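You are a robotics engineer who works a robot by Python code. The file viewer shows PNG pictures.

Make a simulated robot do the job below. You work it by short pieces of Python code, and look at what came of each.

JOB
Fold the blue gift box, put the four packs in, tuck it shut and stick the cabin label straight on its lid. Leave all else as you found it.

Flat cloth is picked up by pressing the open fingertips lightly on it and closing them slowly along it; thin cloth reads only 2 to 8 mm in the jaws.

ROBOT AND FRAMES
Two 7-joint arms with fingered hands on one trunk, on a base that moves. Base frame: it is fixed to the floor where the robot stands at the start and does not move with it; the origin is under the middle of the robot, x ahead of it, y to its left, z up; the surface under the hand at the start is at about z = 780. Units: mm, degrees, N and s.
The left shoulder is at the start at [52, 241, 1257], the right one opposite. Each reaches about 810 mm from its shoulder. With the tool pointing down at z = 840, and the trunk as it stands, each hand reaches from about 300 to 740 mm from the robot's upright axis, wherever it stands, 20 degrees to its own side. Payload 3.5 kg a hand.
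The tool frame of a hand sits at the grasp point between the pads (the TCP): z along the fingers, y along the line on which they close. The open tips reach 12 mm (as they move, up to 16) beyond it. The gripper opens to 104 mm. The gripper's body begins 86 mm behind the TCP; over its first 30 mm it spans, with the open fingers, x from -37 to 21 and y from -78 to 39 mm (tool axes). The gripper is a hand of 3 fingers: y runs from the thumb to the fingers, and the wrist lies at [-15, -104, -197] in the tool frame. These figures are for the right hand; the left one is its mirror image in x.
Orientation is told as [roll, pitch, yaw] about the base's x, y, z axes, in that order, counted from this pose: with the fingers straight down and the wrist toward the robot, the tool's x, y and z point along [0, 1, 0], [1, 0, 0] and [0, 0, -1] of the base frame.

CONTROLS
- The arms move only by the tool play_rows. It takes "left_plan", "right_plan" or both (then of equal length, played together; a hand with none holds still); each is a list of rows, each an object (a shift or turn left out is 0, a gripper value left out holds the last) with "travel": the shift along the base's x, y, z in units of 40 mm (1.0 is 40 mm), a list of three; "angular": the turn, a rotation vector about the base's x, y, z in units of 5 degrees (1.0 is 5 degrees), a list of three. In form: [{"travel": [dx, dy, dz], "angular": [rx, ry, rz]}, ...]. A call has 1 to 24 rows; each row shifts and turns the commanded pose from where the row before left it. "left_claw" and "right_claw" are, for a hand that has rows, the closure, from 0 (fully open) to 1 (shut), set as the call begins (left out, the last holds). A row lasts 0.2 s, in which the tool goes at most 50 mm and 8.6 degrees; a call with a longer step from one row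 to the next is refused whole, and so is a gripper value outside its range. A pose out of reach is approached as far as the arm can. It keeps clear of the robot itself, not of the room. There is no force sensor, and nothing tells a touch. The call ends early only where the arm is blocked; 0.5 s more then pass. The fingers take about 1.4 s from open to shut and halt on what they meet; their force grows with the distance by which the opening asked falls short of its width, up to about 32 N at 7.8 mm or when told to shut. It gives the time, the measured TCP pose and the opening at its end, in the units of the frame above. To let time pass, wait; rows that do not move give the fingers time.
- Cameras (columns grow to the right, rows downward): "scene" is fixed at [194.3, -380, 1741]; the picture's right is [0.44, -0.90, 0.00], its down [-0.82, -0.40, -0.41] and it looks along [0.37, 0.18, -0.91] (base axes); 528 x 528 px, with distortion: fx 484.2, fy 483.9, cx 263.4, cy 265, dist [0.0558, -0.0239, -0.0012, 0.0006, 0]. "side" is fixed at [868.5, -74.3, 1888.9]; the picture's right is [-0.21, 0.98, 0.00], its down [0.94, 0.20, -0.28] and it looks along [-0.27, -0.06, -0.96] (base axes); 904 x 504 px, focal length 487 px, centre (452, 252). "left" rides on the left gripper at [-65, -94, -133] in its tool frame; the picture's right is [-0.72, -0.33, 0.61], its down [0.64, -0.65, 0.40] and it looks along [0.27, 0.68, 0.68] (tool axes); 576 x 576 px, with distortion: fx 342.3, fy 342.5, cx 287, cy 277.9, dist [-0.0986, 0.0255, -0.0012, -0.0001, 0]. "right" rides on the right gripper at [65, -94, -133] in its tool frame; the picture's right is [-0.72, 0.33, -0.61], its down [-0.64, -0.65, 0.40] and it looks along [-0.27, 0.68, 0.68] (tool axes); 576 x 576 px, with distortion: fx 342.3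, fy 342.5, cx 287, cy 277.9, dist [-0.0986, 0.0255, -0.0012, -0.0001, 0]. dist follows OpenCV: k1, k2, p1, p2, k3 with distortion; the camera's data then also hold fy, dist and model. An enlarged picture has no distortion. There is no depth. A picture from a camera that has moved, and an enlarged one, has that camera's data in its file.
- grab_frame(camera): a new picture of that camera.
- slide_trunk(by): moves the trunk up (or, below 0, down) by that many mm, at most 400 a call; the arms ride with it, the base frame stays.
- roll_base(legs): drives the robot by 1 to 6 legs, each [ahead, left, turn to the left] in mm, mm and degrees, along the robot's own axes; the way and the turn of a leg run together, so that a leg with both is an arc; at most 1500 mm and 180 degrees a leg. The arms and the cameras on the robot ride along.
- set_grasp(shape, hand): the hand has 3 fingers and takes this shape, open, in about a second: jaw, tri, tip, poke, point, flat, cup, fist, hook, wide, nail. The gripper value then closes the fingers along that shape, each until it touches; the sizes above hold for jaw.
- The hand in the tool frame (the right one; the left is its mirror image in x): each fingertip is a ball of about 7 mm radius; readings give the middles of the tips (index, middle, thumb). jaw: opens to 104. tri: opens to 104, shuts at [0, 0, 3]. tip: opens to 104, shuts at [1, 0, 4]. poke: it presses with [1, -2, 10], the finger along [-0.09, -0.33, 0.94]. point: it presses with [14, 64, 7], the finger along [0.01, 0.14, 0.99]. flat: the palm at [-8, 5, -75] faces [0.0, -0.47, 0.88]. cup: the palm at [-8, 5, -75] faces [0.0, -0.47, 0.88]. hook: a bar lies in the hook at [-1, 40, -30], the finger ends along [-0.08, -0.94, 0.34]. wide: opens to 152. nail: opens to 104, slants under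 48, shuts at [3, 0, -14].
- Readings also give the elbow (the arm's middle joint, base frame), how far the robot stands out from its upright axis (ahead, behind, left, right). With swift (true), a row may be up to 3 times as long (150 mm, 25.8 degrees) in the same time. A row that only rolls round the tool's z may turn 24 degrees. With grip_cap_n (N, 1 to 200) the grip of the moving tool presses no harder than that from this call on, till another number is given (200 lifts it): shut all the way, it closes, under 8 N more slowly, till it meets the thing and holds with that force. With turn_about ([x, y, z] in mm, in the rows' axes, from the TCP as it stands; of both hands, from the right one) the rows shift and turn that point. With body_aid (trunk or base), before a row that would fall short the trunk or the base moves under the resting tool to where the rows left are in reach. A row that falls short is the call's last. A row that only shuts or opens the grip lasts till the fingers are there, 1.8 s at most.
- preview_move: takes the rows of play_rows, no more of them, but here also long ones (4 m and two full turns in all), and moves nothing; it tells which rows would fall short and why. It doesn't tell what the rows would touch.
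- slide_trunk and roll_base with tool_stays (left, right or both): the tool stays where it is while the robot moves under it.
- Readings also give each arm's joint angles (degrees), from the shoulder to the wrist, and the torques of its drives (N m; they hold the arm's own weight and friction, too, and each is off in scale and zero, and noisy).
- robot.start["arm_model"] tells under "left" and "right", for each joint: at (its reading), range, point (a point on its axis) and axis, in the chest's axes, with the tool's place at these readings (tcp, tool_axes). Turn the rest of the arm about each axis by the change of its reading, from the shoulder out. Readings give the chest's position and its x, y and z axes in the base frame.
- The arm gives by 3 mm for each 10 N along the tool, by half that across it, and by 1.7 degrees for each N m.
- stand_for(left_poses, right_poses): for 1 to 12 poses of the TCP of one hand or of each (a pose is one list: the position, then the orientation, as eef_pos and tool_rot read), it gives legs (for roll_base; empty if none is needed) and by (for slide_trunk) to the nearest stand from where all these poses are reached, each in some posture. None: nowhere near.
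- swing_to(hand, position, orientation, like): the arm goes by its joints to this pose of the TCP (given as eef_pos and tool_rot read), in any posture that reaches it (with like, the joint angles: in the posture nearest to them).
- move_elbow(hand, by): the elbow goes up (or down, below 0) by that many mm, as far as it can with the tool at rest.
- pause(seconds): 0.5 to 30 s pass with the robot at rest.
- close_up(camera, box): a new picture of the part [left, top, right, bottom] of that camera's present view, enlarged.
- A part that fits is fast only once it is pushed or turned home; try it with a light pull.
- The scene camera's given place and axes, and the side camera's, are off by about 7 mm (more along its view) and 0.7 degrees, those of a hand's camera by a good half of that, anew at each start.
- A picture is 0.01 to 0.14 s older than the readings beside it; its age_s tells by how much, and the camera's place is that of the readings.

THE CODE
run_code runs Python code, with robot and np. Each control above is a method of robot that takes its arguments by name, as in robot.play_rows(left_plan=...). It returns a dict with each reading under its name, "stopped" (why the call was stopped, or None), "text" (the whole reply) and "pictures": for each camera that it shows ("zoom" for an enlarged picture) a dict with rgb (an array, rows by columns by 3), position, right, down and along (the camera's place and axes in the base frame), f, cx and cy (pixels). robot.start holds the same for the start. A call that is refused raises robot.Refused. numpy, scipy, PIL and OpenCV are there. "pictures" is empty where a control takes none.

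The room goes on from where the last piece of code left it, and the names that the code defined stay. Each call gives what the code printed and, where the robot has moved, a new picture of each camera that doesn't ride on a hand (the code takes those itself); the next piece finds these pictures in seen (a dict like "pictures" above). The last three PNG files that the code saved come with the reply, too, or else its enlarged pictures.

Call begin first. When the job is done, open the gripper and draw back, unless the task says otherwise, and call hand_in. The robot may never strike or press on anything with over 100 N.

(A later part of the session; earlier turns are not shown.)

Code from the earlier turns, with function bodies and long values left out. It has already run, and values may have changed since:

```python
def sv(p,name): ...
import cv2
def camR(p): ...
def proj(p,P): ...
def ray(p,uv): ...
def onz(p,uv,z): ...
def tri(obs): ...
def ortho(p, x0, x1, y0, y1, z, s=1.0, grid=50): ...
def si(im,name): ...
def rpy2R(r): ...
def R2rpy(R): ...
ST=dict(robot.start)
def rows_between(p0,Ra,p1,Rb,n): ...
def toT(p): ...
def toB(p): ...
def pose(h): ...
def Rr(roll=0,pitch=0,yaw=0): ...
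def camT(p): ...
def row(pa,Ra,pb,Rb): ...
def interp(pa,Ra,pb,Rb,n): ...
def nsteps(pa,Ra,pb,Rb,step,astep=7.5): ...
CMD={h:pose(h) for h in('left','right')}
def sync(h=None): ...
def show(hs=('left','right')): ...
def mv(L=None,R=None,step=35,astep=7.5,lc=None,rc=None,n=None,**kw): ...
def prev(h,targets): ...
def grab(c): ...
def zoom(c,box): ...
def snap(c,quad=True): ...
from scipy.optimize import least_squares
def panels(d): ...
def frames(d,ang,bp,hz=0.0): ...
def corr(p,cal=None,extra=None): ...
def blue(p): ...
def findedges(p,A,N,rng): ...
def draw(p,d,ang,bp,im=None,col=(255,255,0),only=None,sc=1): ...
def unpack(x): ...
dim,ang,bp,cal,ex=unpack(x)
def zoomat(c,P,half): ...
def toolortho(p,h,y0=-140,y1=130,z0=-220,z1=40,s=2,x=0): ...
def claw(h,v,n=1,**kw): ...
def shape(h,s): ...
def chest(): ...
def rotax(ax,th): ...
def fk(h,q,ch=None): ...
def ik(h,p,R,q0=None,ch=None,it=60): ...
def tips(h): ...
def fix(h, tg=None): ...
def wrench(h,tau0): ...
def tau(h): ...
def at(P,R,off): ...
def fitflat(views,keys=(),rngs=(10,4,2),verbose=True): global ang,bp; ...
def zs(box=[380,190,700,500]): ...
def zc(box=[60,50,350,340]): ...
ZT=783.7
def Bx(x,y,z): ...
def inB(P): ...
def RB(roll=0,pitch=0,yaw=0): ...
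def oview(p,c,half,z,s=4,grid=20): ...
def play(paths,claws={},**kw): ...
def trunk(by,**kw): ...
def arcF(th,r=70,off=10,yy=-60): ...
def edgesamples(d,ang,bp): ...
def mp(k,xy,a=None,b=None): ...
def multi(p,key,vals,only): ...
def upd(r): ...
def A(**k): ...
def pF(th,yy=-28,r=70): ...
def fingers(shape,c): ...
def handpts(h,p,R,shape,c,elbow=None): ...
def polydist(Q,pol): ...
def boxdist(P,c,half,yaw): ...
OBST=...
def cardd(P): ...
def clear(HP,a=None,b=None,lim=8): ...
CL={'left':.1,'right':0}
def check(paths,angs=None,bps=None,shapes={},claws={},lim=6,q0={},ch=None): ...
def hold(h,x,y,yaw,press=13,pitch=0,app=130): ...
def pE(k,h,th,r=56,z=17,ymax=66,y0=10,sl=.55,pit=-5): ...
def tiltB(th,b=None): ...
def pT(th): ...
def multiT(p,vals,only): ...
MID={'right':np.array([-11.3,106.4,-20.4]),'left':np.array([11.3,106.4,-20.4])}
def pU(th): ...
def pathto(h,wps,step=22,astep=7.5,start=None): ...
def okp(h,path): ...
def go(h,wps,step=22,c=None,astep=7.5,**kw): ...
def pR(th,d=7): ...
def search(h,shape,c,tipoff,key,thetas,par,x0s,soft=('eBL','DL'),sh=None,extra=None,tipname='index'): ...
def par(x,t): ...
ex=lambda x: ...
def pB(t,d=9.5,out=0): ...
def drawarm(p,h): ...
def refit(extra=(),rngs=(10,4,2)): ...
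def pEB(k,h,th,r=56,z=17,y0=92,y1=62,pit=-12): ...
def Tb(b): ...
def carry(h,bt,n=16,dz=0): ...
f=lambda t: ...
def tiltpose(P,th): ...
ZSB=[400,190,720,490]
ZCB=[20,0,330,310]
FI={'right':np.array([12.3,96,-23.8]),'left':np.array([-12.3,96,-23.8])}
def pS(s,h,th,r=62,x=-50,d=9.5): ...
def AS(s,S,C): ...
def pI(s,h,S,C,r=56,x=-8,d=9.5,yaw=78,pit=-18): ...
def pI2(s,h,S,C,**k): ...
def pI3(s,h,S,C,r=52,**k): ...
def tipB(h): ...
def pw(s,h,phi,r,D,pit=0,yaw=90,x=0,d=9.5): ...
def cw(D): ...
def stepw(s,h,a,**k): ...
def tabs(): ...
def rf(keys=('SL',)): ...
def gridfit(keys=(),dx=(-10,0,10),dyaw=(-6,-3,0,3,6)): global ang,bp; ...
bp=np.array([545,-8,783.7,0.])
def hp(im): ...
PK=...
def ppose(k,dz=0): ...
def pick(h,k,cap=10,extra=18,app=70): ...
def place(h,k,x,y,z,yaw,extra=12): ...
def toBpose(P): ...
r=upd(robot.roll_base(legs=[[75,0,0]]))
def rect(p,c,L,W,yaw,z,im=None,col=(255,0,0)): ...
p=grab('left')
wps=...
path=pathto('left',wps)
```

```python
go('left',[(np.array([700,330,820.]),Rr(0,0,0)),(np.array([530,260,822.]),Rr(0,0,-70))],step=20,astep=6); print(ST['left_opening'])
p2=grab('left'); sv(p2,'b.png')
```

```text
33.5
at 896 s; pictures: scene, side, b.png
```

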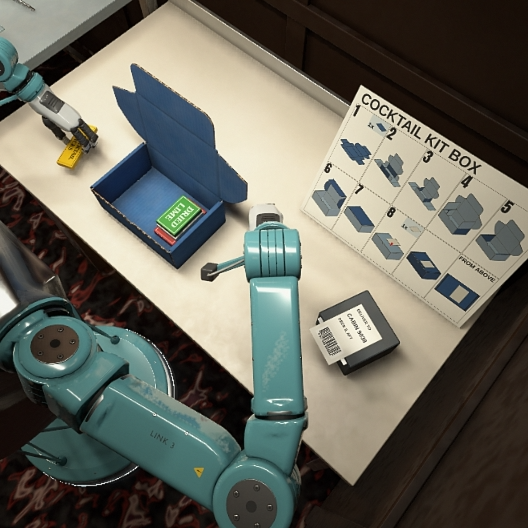

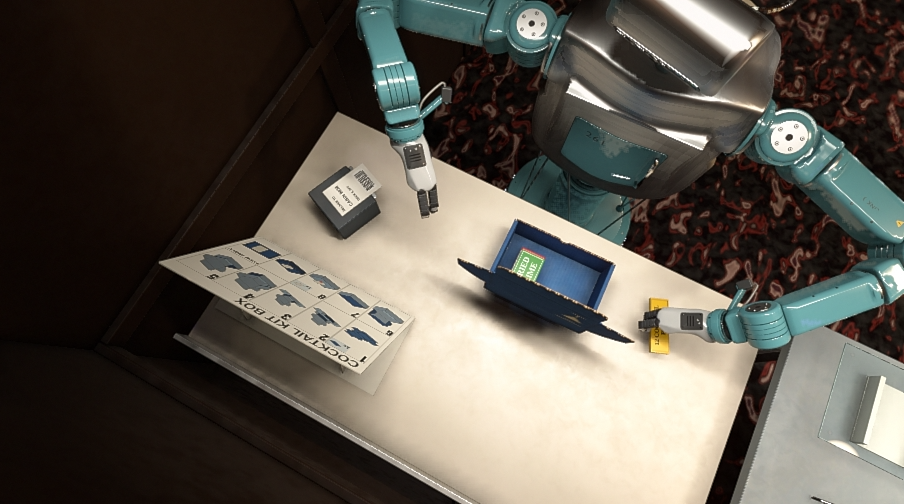

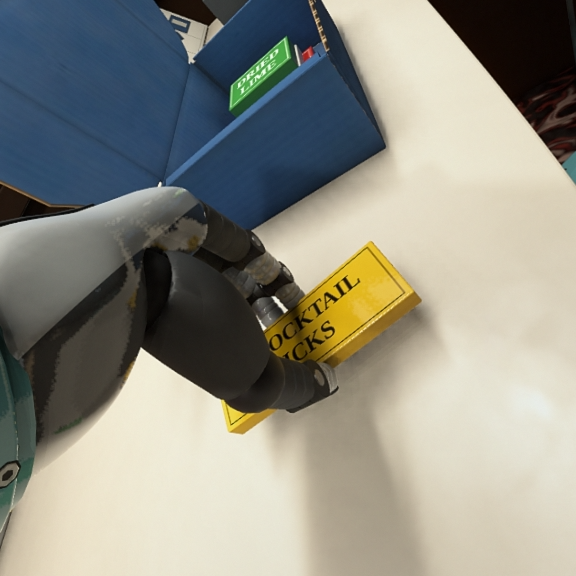

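```python
go('left',[(np.array([528,230,905.]),Rr(0,0,-85)),(Bx(-3,56,118),RB(0,0,-90)),(Bx(4,56,95),RB(0,0,-90))],step=18,astep=6); print(ST['left_opening'])
sv(grab('left'),'a.png')
place('left','yellow',4,56,11.8,-90)
go('left',[(np.array([520,280,960.]),Rr(0,0,-60))])
V=gridfit(dyaw=(0,))
b=zoomat('scene',Bx(0,0,20),130); sv(b,'b.png'); si(oview(b,Bx(0,0,0),125,ZT+12,s=3),'c.png')
```

```text
33.5
at [ 2.9 56.6 11.5] 33.5
bp [542.7  -1.6 783.7   0.9] 43 {}
at 909 s; pictures: scene, side, a.png, b.png, c.png
```

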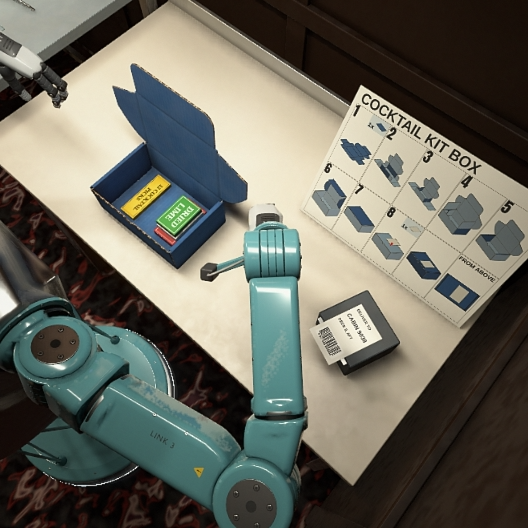

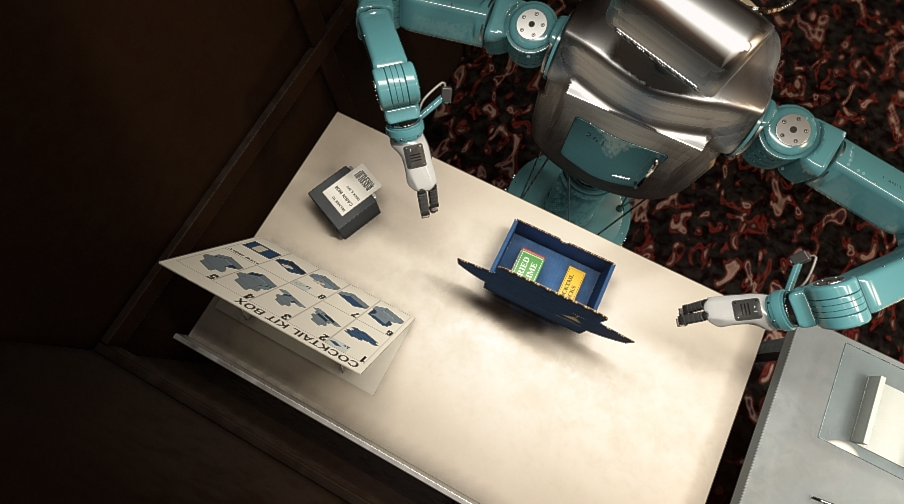

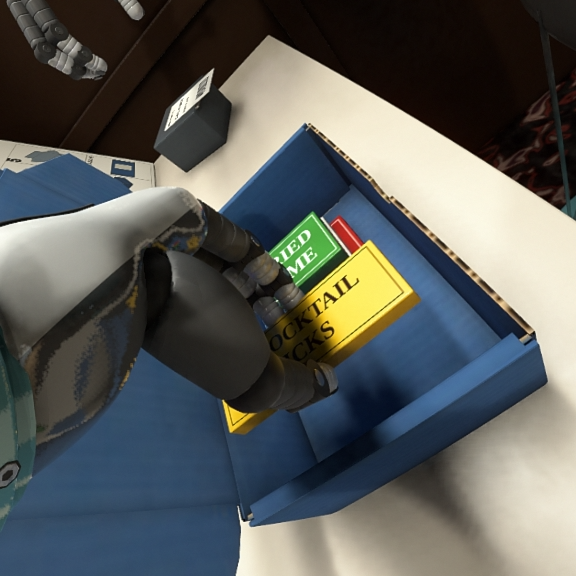

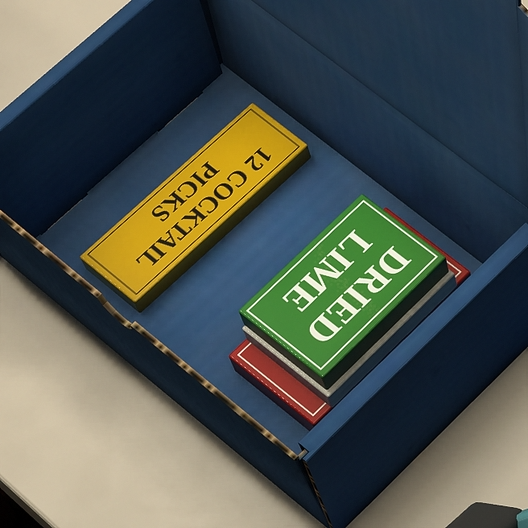

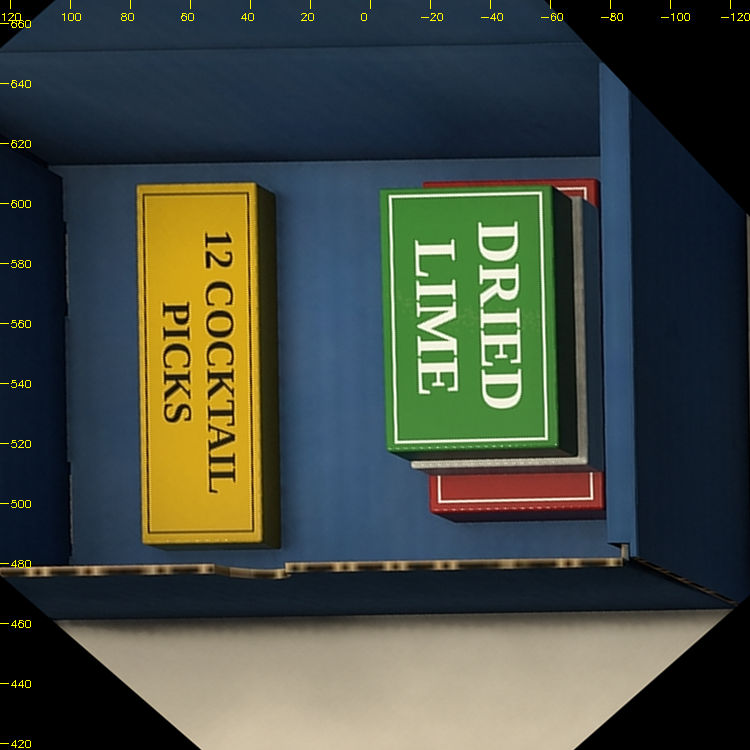

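```python
X1=dim['a']+dim['H']
def AL(th,**k):  # th: lid angle above closed
    return A(lid=180-th-ang['B'],**k)
def pD(s,h,phi,th=95,al=55,r=52,d=9.5,yaw=None,pit=-18,off=None):
    n='L' if s>0 else 'R'; yaw=np.interp(phi,[0,30,90],[78,76,62]) if yaw is None else yaw
    return at(mp('D'+n,(X1+al,s*(107.5+r),-d),AL(th,**{'D'+n:phi})),RB(0,pit,-s*yaw),FI[h] if off is None else off)
OBST['stack']=([*Bx(8,-49,20)[:2],ZT+20],[55,29,21],0.9); OBST['yellow']=([*Bx(4,59,6)[:2],ZT+6],[60,20,6],0.9)
PH=[-25,-10,5,20,35,50,65,80,92,102]
for s,h,o in((1,'left','right'),(-1,'right','left')):
    H_=(Bx(0,8,11),RB(0,0,12*s))
    pl=[pD(s,h,p) for p in PH]
    check({h:pl,o:[H_]},angs=[A(**{'D'+('L' if s>0 else 'R'):max(p,0)}) for p in PH],shapes={h:'flat',o:'jaw'},claws={o:.3})
    print(okp(h,pathto(h,pl)),okp(o,pathto(o,[H_])))
TH=[95,85,75,65,55,45,40]
P2={h:[pD(s,h,96,t,al=112,r=38,yaw=78,off=MID[h]) for t in TH] for s,h in((1,'left'),(-1,'right'))}
check(P2,angs=[AL(t,DL=96,DR=96) for t in TH],shapes={'left':'flat','right':'flat'}); print([okp(h,pathto(h,P2[h])) for h in P2])
```

```text
Lmiddletip-DL -3@9; Lindex3-DL -2@2; Lindex2-DL -2@2; Lindextip-DL -0@2; Rmiddletip-base 0@0; Rindextip-base 1@0; Rthumbtip-base 1@0; Rmiddletip-table 2@0; Rindextip-table 3@0; Lthumbtip-DL 4@0; Rthumbtip-table 4@0
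q end {'left': [41.0, 74.0, -39.0, 131.0, 88.0, -38.0, -18.0], 'right': [72.0, 19.0, -86.0, 122.0, 25.0, -96.0, 82.0]}
True True
Rmiddletip-DR -3@9; Rindex3-DR -2@2; Rindex2-DR -2@2; Rindextip-DR -0@2; Lmiddletip-base 0@0; Lindextip-base 1@0; Lthumbtip-base 1@0; Lmiddletip-table 2@0; Lindextip-table 3@0; Rthumbtip-DR 4@0; Lthumbtip-table 4@0; Lindex2-stack 4@0; Lindex3-stack 5@0; Lindextip-stack 5@0
q end {'right': [34.0, 71.0, -30.0, 129.0, 91.0, -44.0, -24.0], 'left': [74.0, 20.0, -87.0, 123.0, 26.0, -96.0, 84.0]}
True True
Rmiddletip-DR 0@0; Lmiddletip-DL 0@0
q end {'left': [53.0, 86.0, -60.0, 132.0, 119.0, -35.0, -57.0], 'right': [39.0, 84.0, -44.0, 129.0, 120.0, -40.0, -60.0]}
[True, True]
at 909 s; pictures: scene, side
```

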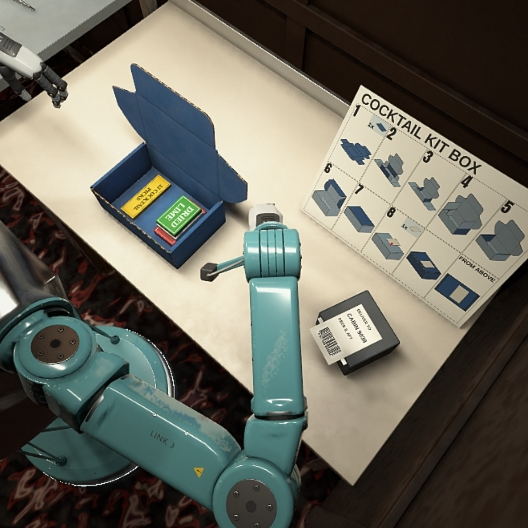

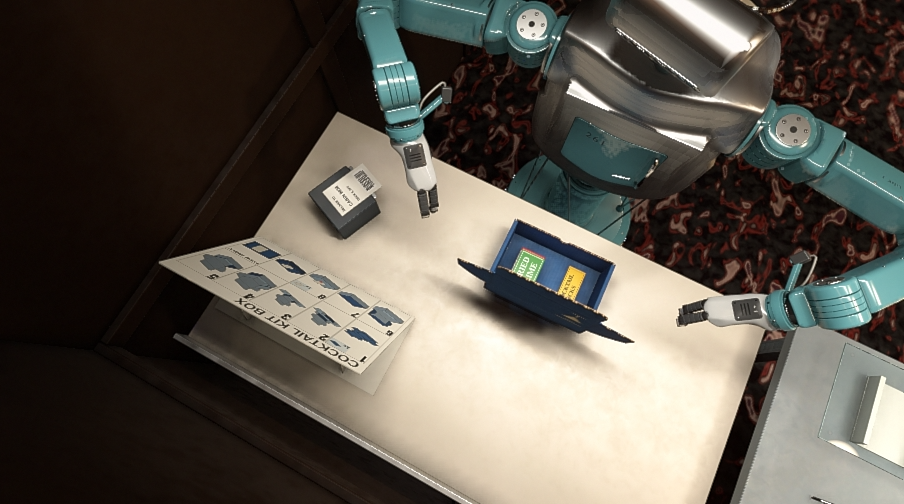

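```python
r=upd(robot.roll_base(legs=[[-30,0,0]])); sync(); print(r['stopped'])
trunk(70); show()
claw('right',.3,n=2); CL['right']=.3
H_=(Bx(0,9,11),RB(0,0,12))
check({'right':pathto('right',[(Bx(-10,9,135),H_[1]),H_])})
go('right',[(Bx(-10,9,135),H_[1])]); hold('right',0,9,12); print(tipB('right'))
shape('left','flat'); CL['left']=0
P_=pD(1,'left',-28); Rz=Tb(bp)[0]
pl=pathto('left',[(P_[0]+Rz@[-60,70,30],P_[1]),(P_[0]+Rz@[0,60,0],P_[1]),P_])
check({'left':pl}); print(okp('left',pl))
```

```text
None
chest [ 136.    0. 1177.] None
left p [ 490.1  281.3 1028.5] rpy [ -0.1  -0.4 -59.7] err [0. 0. 0.] open 50.1 q [60.0, 78.4, -36.3, 122.5, 104.2, -71.4, -19.0] el [ 229.  533. 1144.]
right p [ 515.7 -297.6 1070. ] rpy [-0.4 -0.4 40.4] err [0. 0. 0.] open 66.7 q [62.9, 75.0, -29.6, 122.0, 93.7, -78.9, 2.8] el [ 245. -529. 1138.]
Rmiddletip-base 0@21; Rindextip-base 1@21; Rthumbtip-base 1@21; Rmiddletip-table 2@21; Rindextip-table 3@21; Rthumbtip-table 4@21
q end {'right': [71.0, 18.0, -95.0, 105.0, 24.0, -77.0, 83.0]}
hold right [ 3.3  9.6 10.7] [ 1.3 -2.  23.6]
[[44.2, 24.1, 6.9], [46.5, 7.6, 7.6], [-39.9, -0.1, 7.2]]
Rthumbtip-table -8@0; Rindextip-table -7@0; Rmiddletip-table -7@0; Rthumbtip-base -6@0; Rindextip-base -4@0; Rmiddletip-base -3@0; Rmiddle2-base 1@0; Lthumbtip-DL 1@14; Rmiddle2-table 3@0
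q end {'left': [55.0, 37.0, -35.0, 64.0, 102.0, -75.0, -74.0]}
True
at 920 s; pictures: scene, side
```

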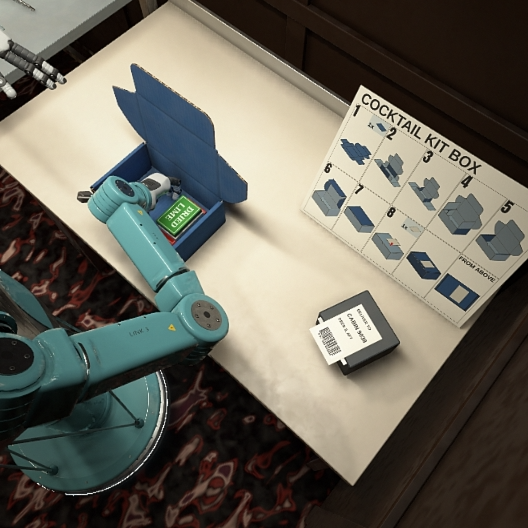

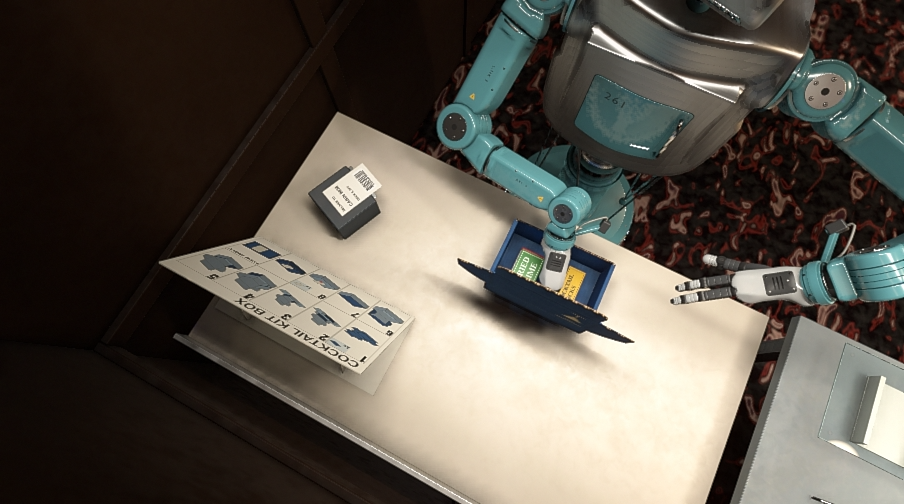

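```python
P_=pD(1,'left',-12,r=54)
pl=pathto('left',[(P_[0]+Rz@[-60,80,30],P_[1]),(P_[0]+Rz@[-6,55,0],P_[1]),P_],step=18)
check({'left':pl},lim=5); print(okp('left',pl)); play({'left':pl})
sv(zs(ZSB),'a.png')
pl=pathto('left',[pD(1,'left',p,r=54,th=93) for p in [0,12,25,38,50]],step=8,astep=3); print(okp('left',pl)); play({'left':pl})
SKIP={'SL','GL','IL','SR','GR','IR','eBL','eBR','eFR','eFL','slots','B'}
def fitang(keys,V=None,rngs=(16,8,4,2),init={}):
    global ang
    V=V or [zs(ZSB),zc(ZCB)]; ang=A(**init); x=np.array([ang[k] for k in keys],float)
    for rng in rngs:
        a=A(**dict(zip(keys,x))); A_,N_=edgesamples(dim,a,bp); OB=[]
        for p in V:
            o=findedges(p,A_,N_,rng)
            if o: OB.append((corr(p),np.array([a[0] for a in o]),np.array([a[1] for a in o]),np.array([a[2] for a in o])))
        x0=x.copy()
        def res(x):
            A_,N_=edgesamples(dim,A(**dict(zip(keys,x))),bp)
            return np.concatenate([((proj(q,A_[ii])-uv)*n).sum(1) for q,ii,uv,n in OB]+[(x-x0)*.02])
        s=least_squares(res,x,loss='cauchy',f_scale=rng/4,max_nfev=15); x=s.x
    ang=A(**dict(zip(keys,x))); print({k:round(float(ang[k]),1) for k in keys},'theta',round(180-ang['B']-ang['lid'],1),'n',len(s.fun),'med',np.median(abs(s.fun)).round(2)); return V
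V=fitang(['lid','DL'],init=dict(lid=3,DL=42)); si(draw(V[0],dim,ang,bp,only=['lid','DL','DR','T','F']),'b.png'); si(draw(V[1],dim,ang,bp,only=['lid','DL','DR','T','F']),'c.png')
```

```text
Rthumbtip-table -8@0; Rindextip-table -7@0; Rmiddletip-table -7@0; Rthumbtip-base -6@0; Rindextip-base -4@0; Rmiddletip-base -3@0; Rmiddle2-base 1@0; Rmiddle2-table 3@0
q end {'left': [52.0, 40.0, -33.0, 67.0, 102.0, -76.0, -73.0]}
True
True
{'lid': -32.4, 'DL': 42.0} theta 123.4 n 7 med 2.16
at 928 s; pictures: scene, side, a.png, b.png, c.png
```

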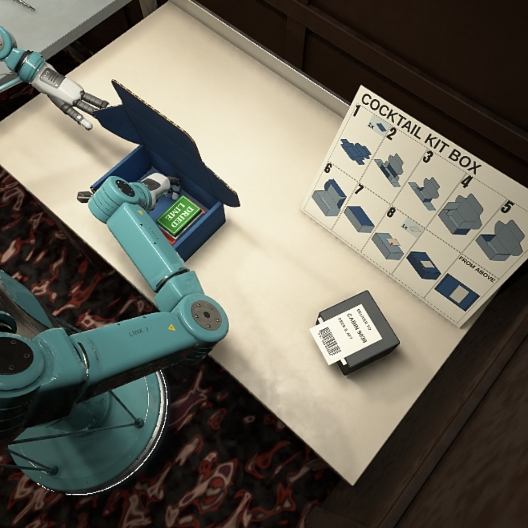

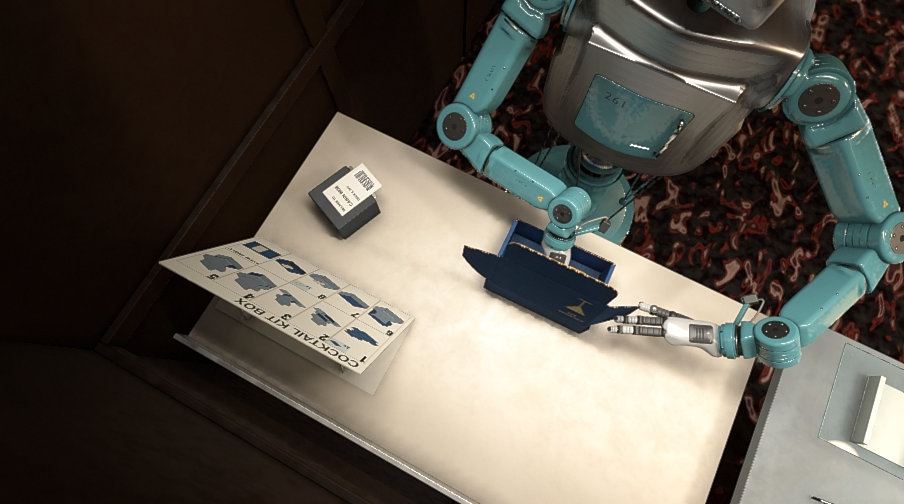

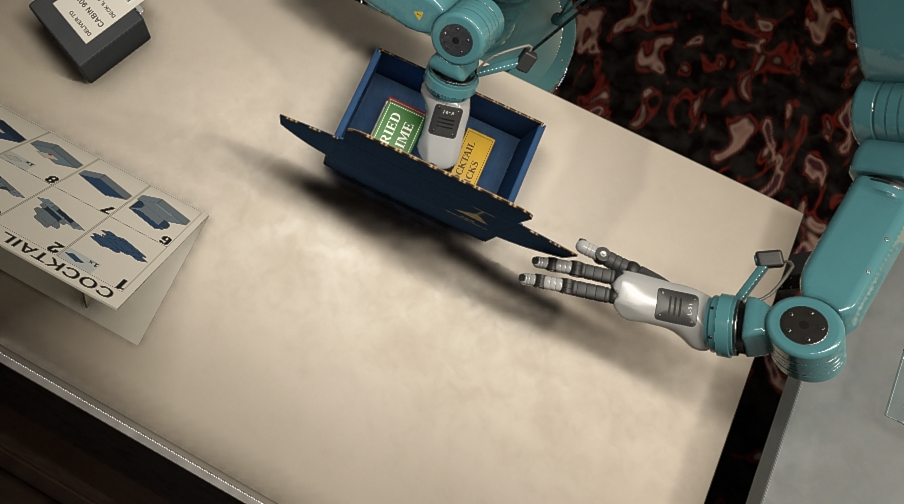

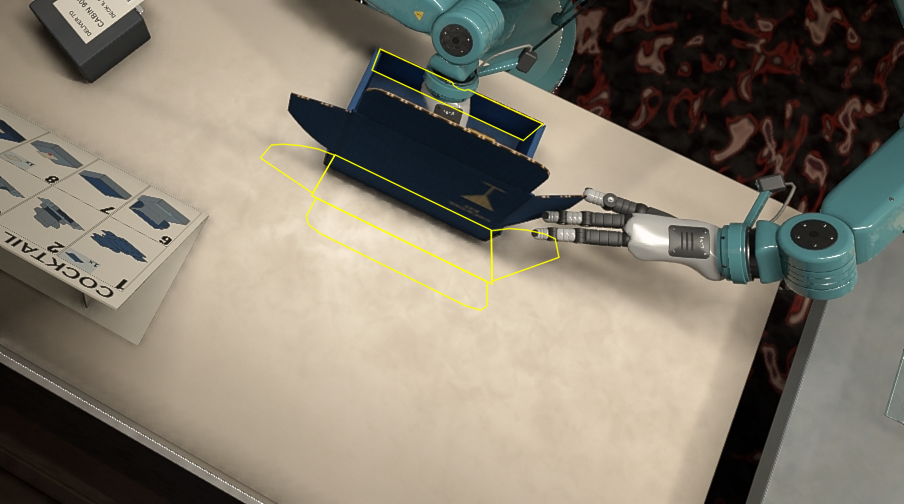

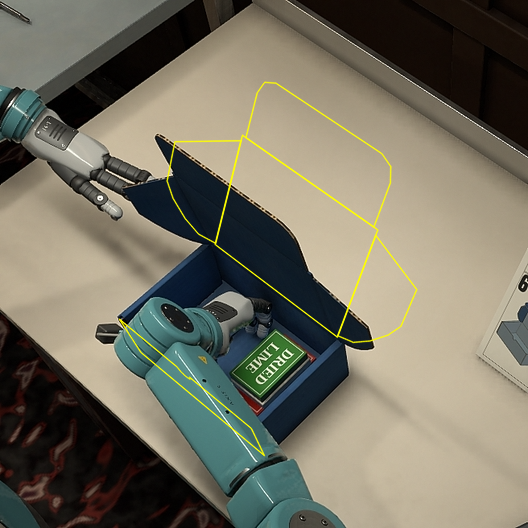

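```python
import itertools,io,contextlib
def gridang(grid,V=None,rngs=(10,5,2)):
    global ang
    V=V or [zs(ZSB),zc(ZCB)]; keys=list(grid); a0=dict(ang); sc=[]
    for vals in itertools.product(*grid.values()):
        a=dict(a0); a.update(zip(keys,vals)); A_,N_=edgesamples(dim,a,bp)
        sc.append((sum(len(findedges(p,A_,N_,5) or []) for p in V),vals))
    sc.sort(reverse=True); best=None
    for _,vals in sc[:4]:
        ang=dict(a0)
        with contextlib.redirect_stdout(io.StringIO()): fitang(keys,V,rngs,init=dict(zip(keys,vals)))
        A_,N_=edgesamples(dim,ang,bp); n=sum(len(findedges(p,A_,N_,2) or []) for p in V)
        if best is None or n>best[0]: best=(n,dict(ang))
    ang=best[1]; print({k:round(float(ang[k]),1) for k in keys},'theta',round(180-ang['B']-ang['lid'],1),'n',best[0]); return V
def showlid(V,names='bc'):
    for p,n in zip(V,names): si(draw(p,dim,ang,bp,only=['lid','DL','DR','T','F']),n+'.png')
V=gridang({'lid':[4,6,8,10,12,14,16],'DL':[25,32,39,46]},V); showlid(V)
```

```text
{'lid': 19.2, 'DL': 46.0} theta 71.8 n 9
at 928 s; pictures: b.png, c.png
```

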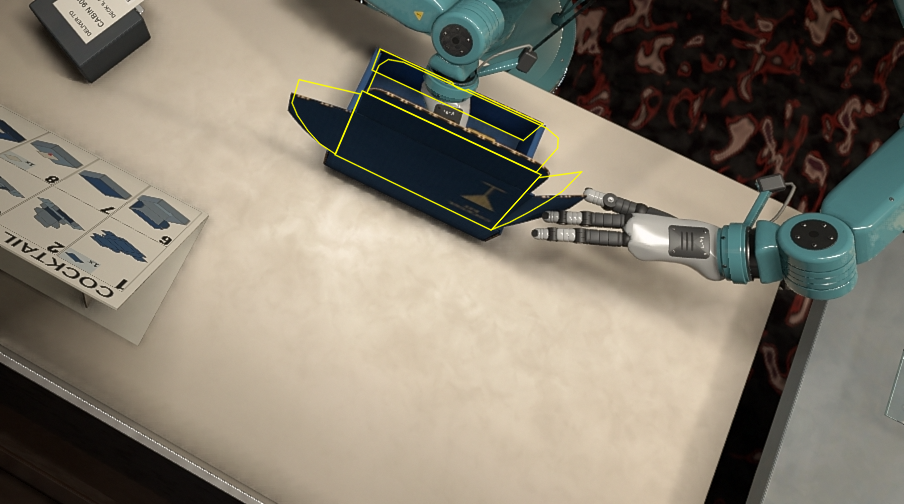

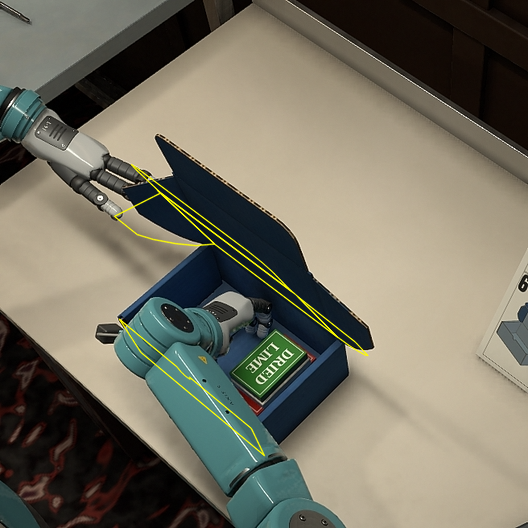

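```python
X2=X1+dim['Ld']; YD=107.5+dim['Du']
PT={'DRc':('DR',(X1+117,-YD,-1)),'DLc':('DL',(X1+117,YD,-1)),'DRm':('DR',(X1+66,-YD,-1)),'DLm':('DL',(X1+66,YD,-1)),'KL':('lid',(X2,107.5,-1)),'KR':('lid',(X2,-107.5,-1)),
    'FL':('F',(-X1,115.3,-1)),'FR':('F',(-X1,-115.3,-1))}
def ptfit(obs,keys,pose_too=False):
    global ang,bp
    x0=np.r_[[ang[k] for k in keys],bp[0],bp[1],bp[3]]; n=len(keys)
    def un(x):
        return A(**dict(zip(keys,x[:n]))),(np.array([x[n],x[n+1],bp[2],x[n+2]]) if pose_too else bp)
    def res(x):
        a,b=un(x); return np.concatenate([proj(corr(p),mp(*(PT[k] if isinstance(k,str) else k),a,b))[0]-uv for p,k,uv in obs]+[(x-x0)*.01])
    s=least_squares(res,x0); ang,bp=un(s.x); print({k:round(float(ang[k]),1) for k in keys},'theta',round(180-ang['B']-ang['lid'],1),'bp',bp.round(1),'res',s.fun[:2*len(obs)].round(1))
ang.update(lid=12,DL=30)
ptfit([(V[0],'DRc',(291,94)),(V[0],'DLc',(582,196)),(V[1],'DLc',(123,187))],['lid','DL']); showlid(V)
```

```text
{'lid': 8.3, 'DL': 35.9} theta 82.7 bp [542.7  -1.6 783.7   0.9] res [-0.9  0.5  2.6 -0.5  0.8  0.5]
at 928 s; pictures: b.png, c.png
```

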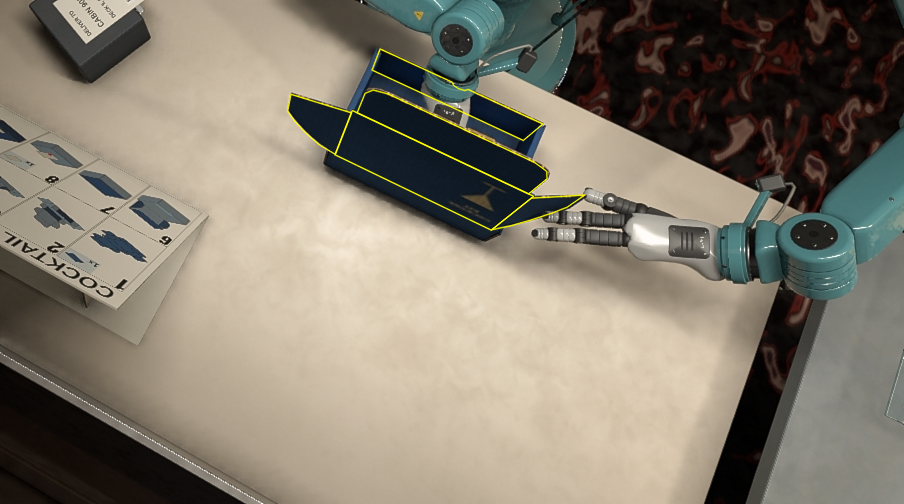

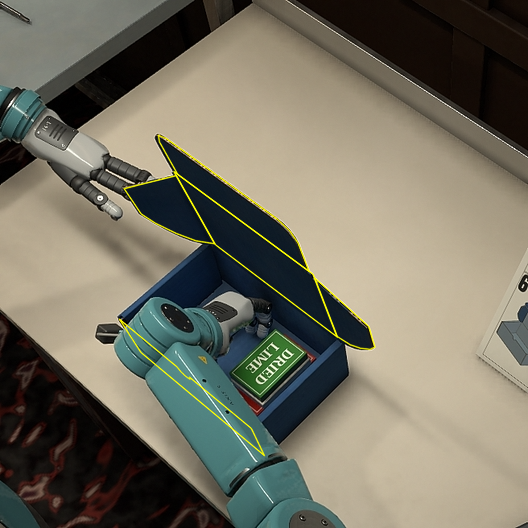

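```python
pl=pathto('left',[pD(1,'left',p,r=52,th=t) for p,t in [(58,90),(68,89),(78,89),(88,89),(97,89)]],step=8,astep=3); print(okp('left',pl)); play({'left':pl})
V=[zs(ZSB),zc(ZCB)]; ang.update(lid=2,DL=97); showlid(V); sv(grab('right'),'a.png')
```

```text
True
at 930 s; pictures: scene, side, b.png, c.png, a.png
```

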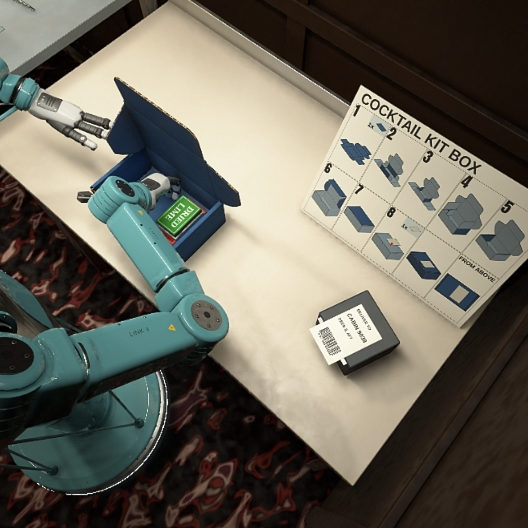

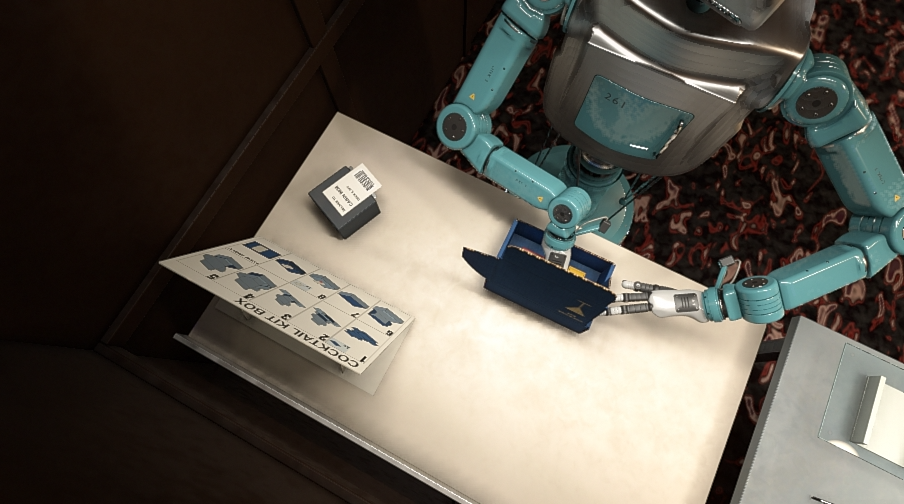

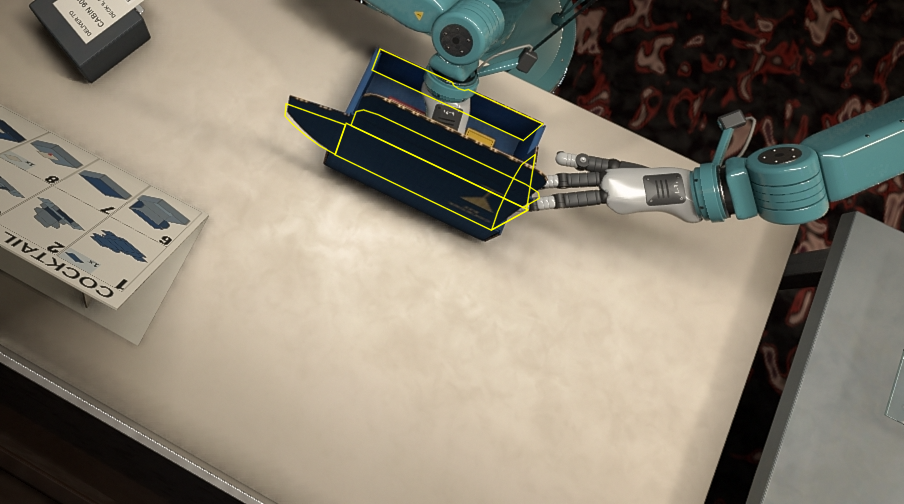

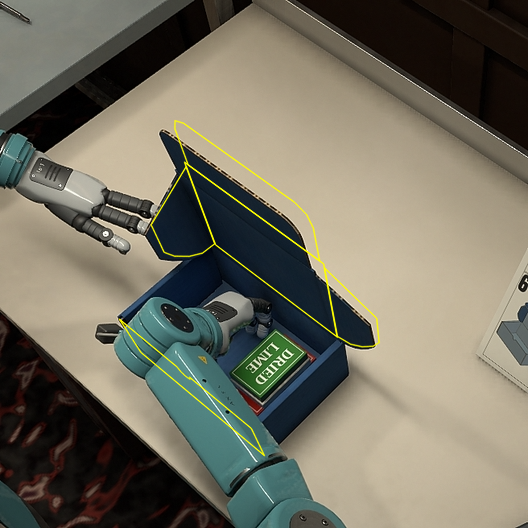

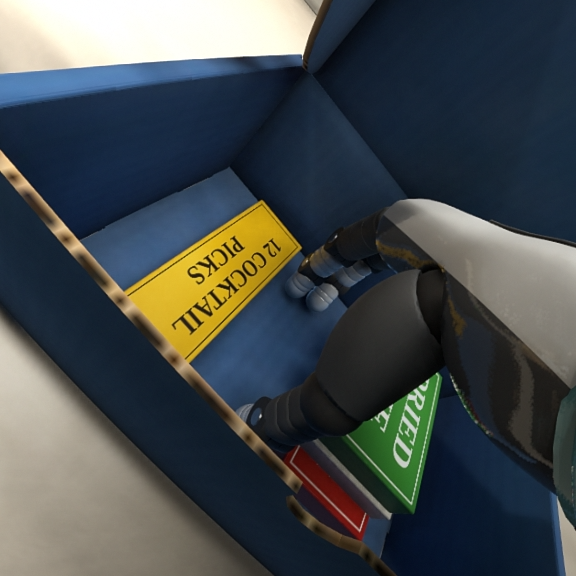

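```python
go('left',[(CMD['left'][0]+Rz@[0,25,0],None),(CMD['left'][0]+Rz@[-30,80,20],None)],step=10)
mv(R=(CMD['right'][0]+[0,0,30],None),step=8); sync()
go('right',[(Bx(-25,0,135),None),(np.array([480,-270,990.]),Rr(0,-10,60))])
V=[zs(ZSB),zc(ZCB)]; ang.update(lid=-2,DL=62); showlid(V)
```

```text
at 938 s; pictures: scene, side, b.png, c.png
```

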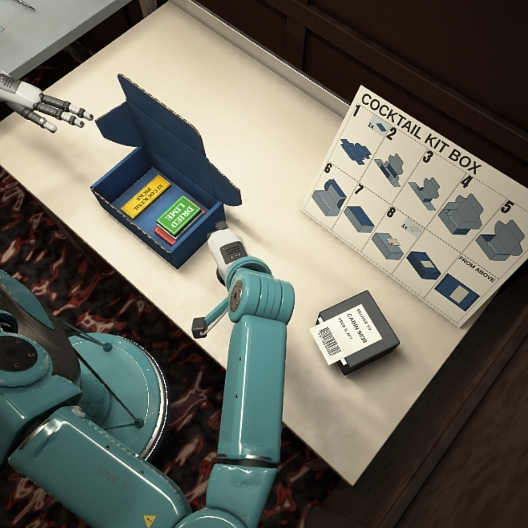

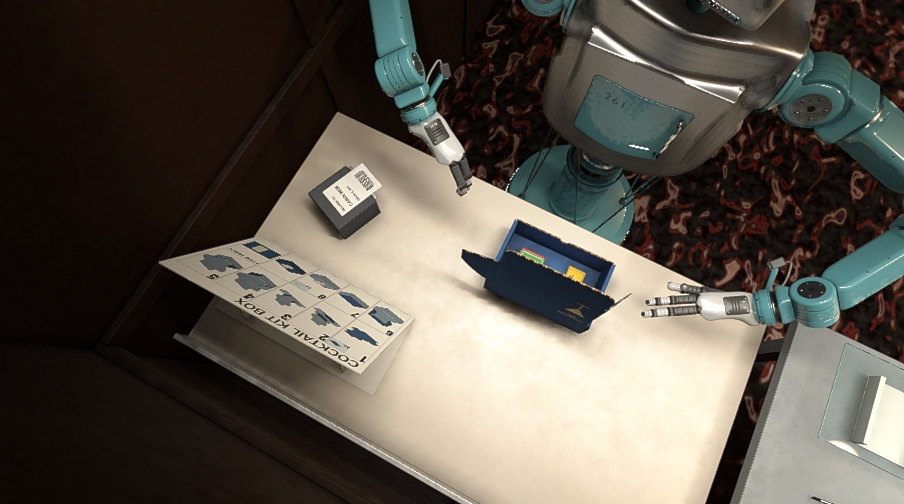

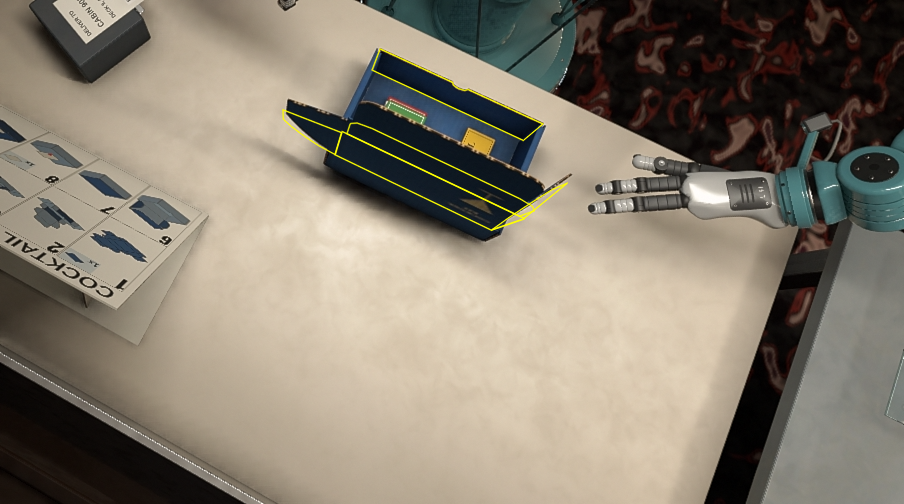

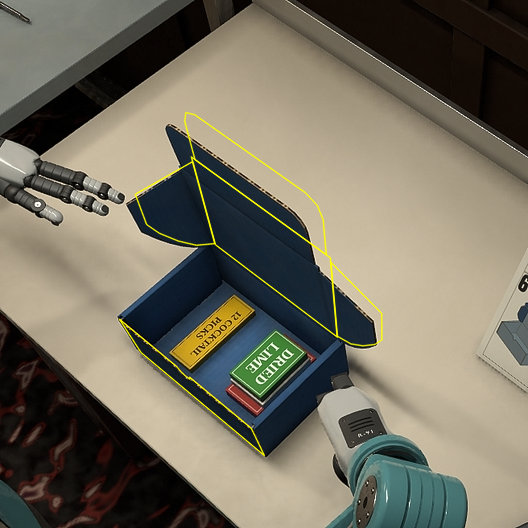

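```python
ptfit([(V[0],'DRc',(289,100)),(V[0],'DLc',(571,175)),(V[1],'DLc',(127,203))],['lid','DL'])
th0=180-ang['B']-ang['lid']
go('left',[(np.array([470,240,990.]),Rr(0,0,-40))]); shape('left','jaw'); claw('left',.3,n=2); CL['left']=.3
H_=(Bx(0,10,11),RB(0,0,-8))
check({'left':pathto('left',[(Bx(-25,10,135),H_[1]),(Bx(0,10,100),H_[1]),H_])},lim=10)
go('left',[(Bx(-25,10,135),H_[1])]); hold('left',0,10,-8,app=100); print(tipB('left'))
shape('right','flat'); CL['right']=0
P_=pD(-1,'right',-12,r=53,al=52,th=th0)
pl=pathto('right',[(P_[0]+Rz@[-60,-80,30],P_[1]),(P_[0]+Rz@[-6,-55,0],P_[1]),P_],step=18)
check({'right':pl},lim=10); print(okp('right',pl))
```

```text
{'lid': 5.0, 'DL': 59.9} theta 86.0 bp [542.7  -1.6 783.7   0.9] res [-1.4 -0.6 -0.1  0.5 -0.   0.5]
Lmiddletip-base 0@18; Lindextip-base 1@18; Lthumbtip-base 1@18; Lmiddletip-table 2@18; Lmiddle2-DL 3@3; Lmiddletip-DL 3@3; Lindextip-table 3@18; Lthumbtip-table 4@18; Lmiddle1-lid 7@13; Lmiddle2-lid 7@13; Lindex2-stack 9@18; Lindex3-stack 10@18
q end {'left': [71.0, 19.0, -96.0, 105.0, 23.0, -80.0, 88.0]}
hold left [ 0.9  6.9 10.7] [ 0.1  1.2 21.2]
[[40.8, -4.7, 7.0], [44.8, 11.7, 7.8], [-44.0, 13.3, 7.9]]
Lthumbtip-table -8@0; Lindextip-table -7@0; Lmiddletip-table -7@0; Lthumbtip-base -6@0; Lindextip-base -4@0; Lmiddletip-base -3@0; Lmiddle2-base 1@0; Lmiddle2-table 3@0; Lindex3-base 7@0; Lindex2-base 7@0; Rindex2-DR 7@15; Rindex3-DR 8@15; Lindex2-stack 8@0; Lindex1-stack 8@0; Lindex3-table 9@0; Lindex2-table 9@0; Lindex3-stack 10@0; Rindextip-DR 10@15
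q end {'right': [53.0, 40.0, -35.0, 66.0, 103.0, -77.0, -75.0]}
True
at 950 s; pictures: scene, side
```

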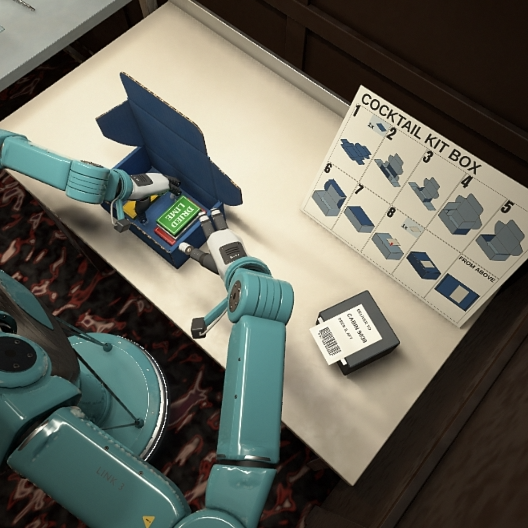

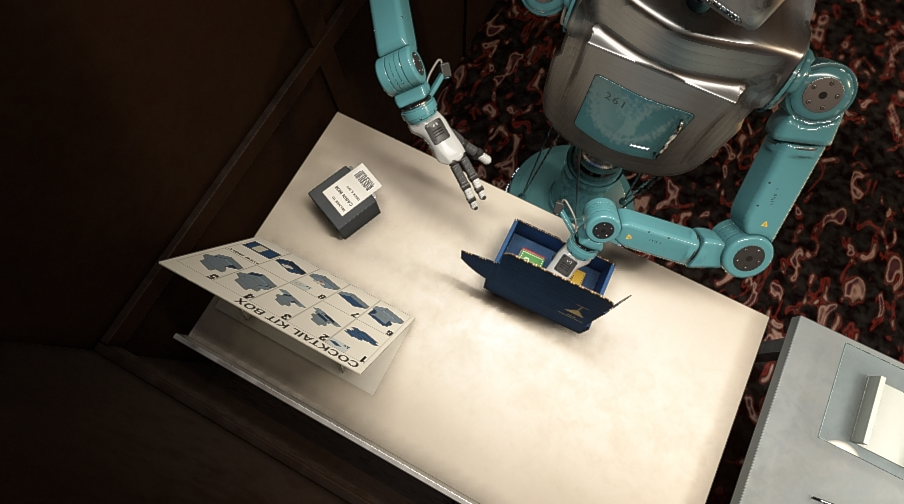

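```python
play({'right':pl})
pl=pathto('right',[pD(-1,'right',p,r=53,al=52,th=86) for p in [0,12,25,38,50]],step=8,astep=3); print(okp('right',pl)); play({'right':pl})
V=[zs(ZSB),zc(ZCB)]; ang.update(lid=9,DR=45); showlid(V); sv(grab('left'),'a.png')
```

```text
True
at 957 s; pictures: scene, side, b.png, c.png, a.png
```

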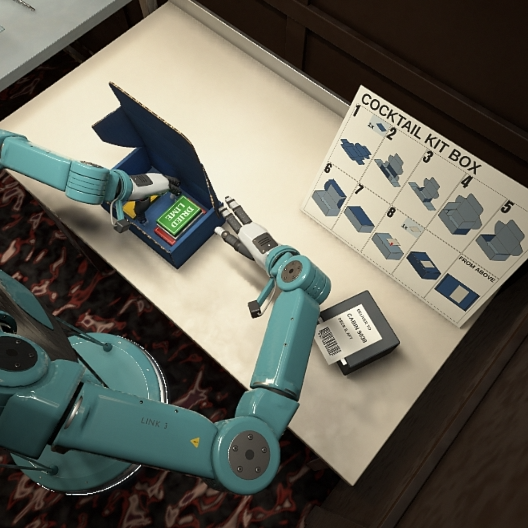

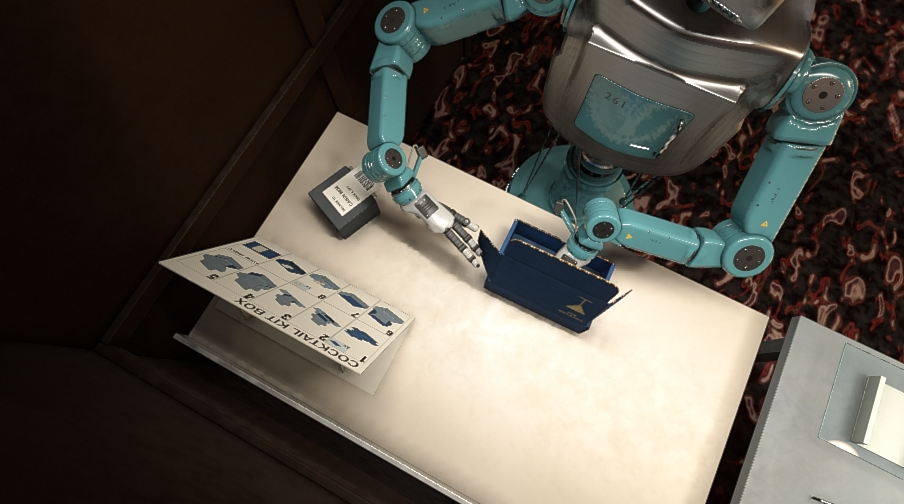

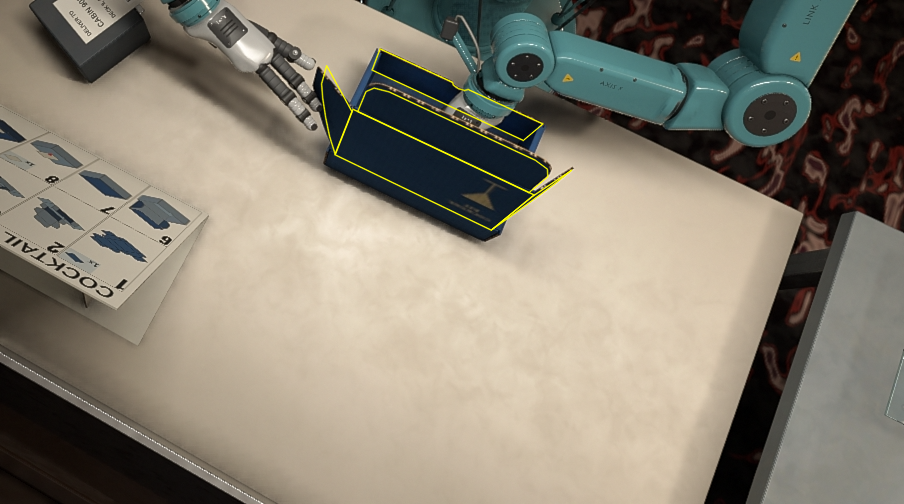

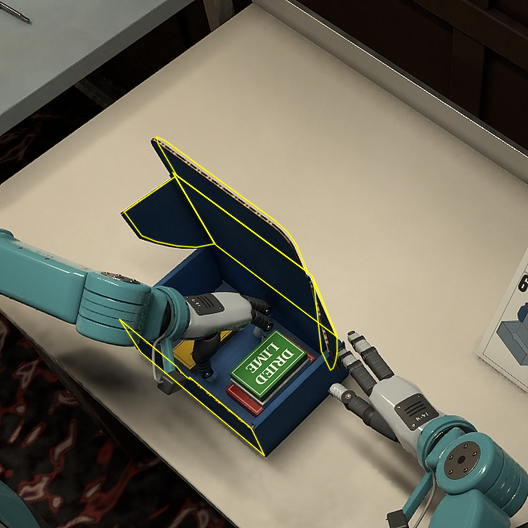

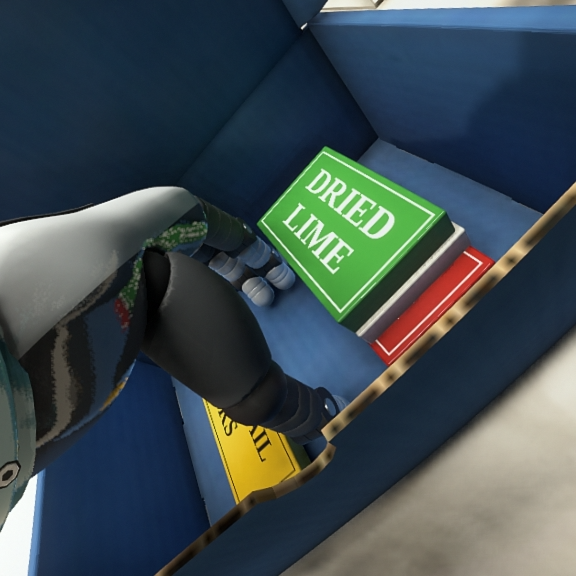

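```python
pl=pathto('right',[pD(-1,'right',p,r=51,al=53,th=t) for p,t in [(58,85),(68,85),(78,86),(88,86),(97,86)]],step=8,astep=3); print(okp('right',pl)); play({'right':pl})
sv(zs(ZSB),'a.png')
go('right',[(CMD['right'][0]+Rz@[0,-25,0],None),(CMD['right'][0]+Rz@[-20,-70,20],None)],step=10)
mv(L=(CMD['left'][0]+[0,0,30],None),step=8); sync()
ang.update(lid=9,DR=60)
wps=[(Bx(-15,10,75),None),(Bx(-35,10,135),None),(Bx(-110,110,170),RB(0,-5,-30)),(np.array([450,270,980.]),Rr(0,-18,-70))]
check({'left':pathto('left',wps)},lim=12); go('left',wps)
shape('left','flat'); CL['left']=0
V=[zs(ZSB),zc(ZCB)]; showlid(V)
```

```text
True
Lthumbtip-F 10@3; Lindextip-stack 11@0
IK bad {'left': [(9, 3, 0), (10, 33, 5), (11, 64, 10), (12, 71, 10), (13, 65, 9), (14, 47, 6), (15, 19, 2)]}
q end {'left': [79.0, 95.0, -80.0, 125.0, 133.0, -44.0, -63.0]}
left hand would fall short: row 11, 12, 13, 14, 15, 16, 17, 18, 19 (row 11: joint 4 at its end (1 is at the shoulder); short by 22.0 mm and 4.0 degrees; another posture of the arm reaches the last pose; with body_aid the robot looks for a place from which the rows are in reach)
Traceback (most recent call last):
  File "code176", line 7, in <module>
    check({'left':pathto('left',wps)},lim=12); go('left',wps)
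                                               ~~^^^^^^^^^^^^
  File "code62", line 16, in go
    if not okp(h,path): raise RuntimeError('preview failed')
                        ^^^^^^^^^^^^^^^^^^^^^^^^^^^^^^^^^^^^
RuntimeError: preview failed
at 963 s; pictures: scene, side, a.png
```

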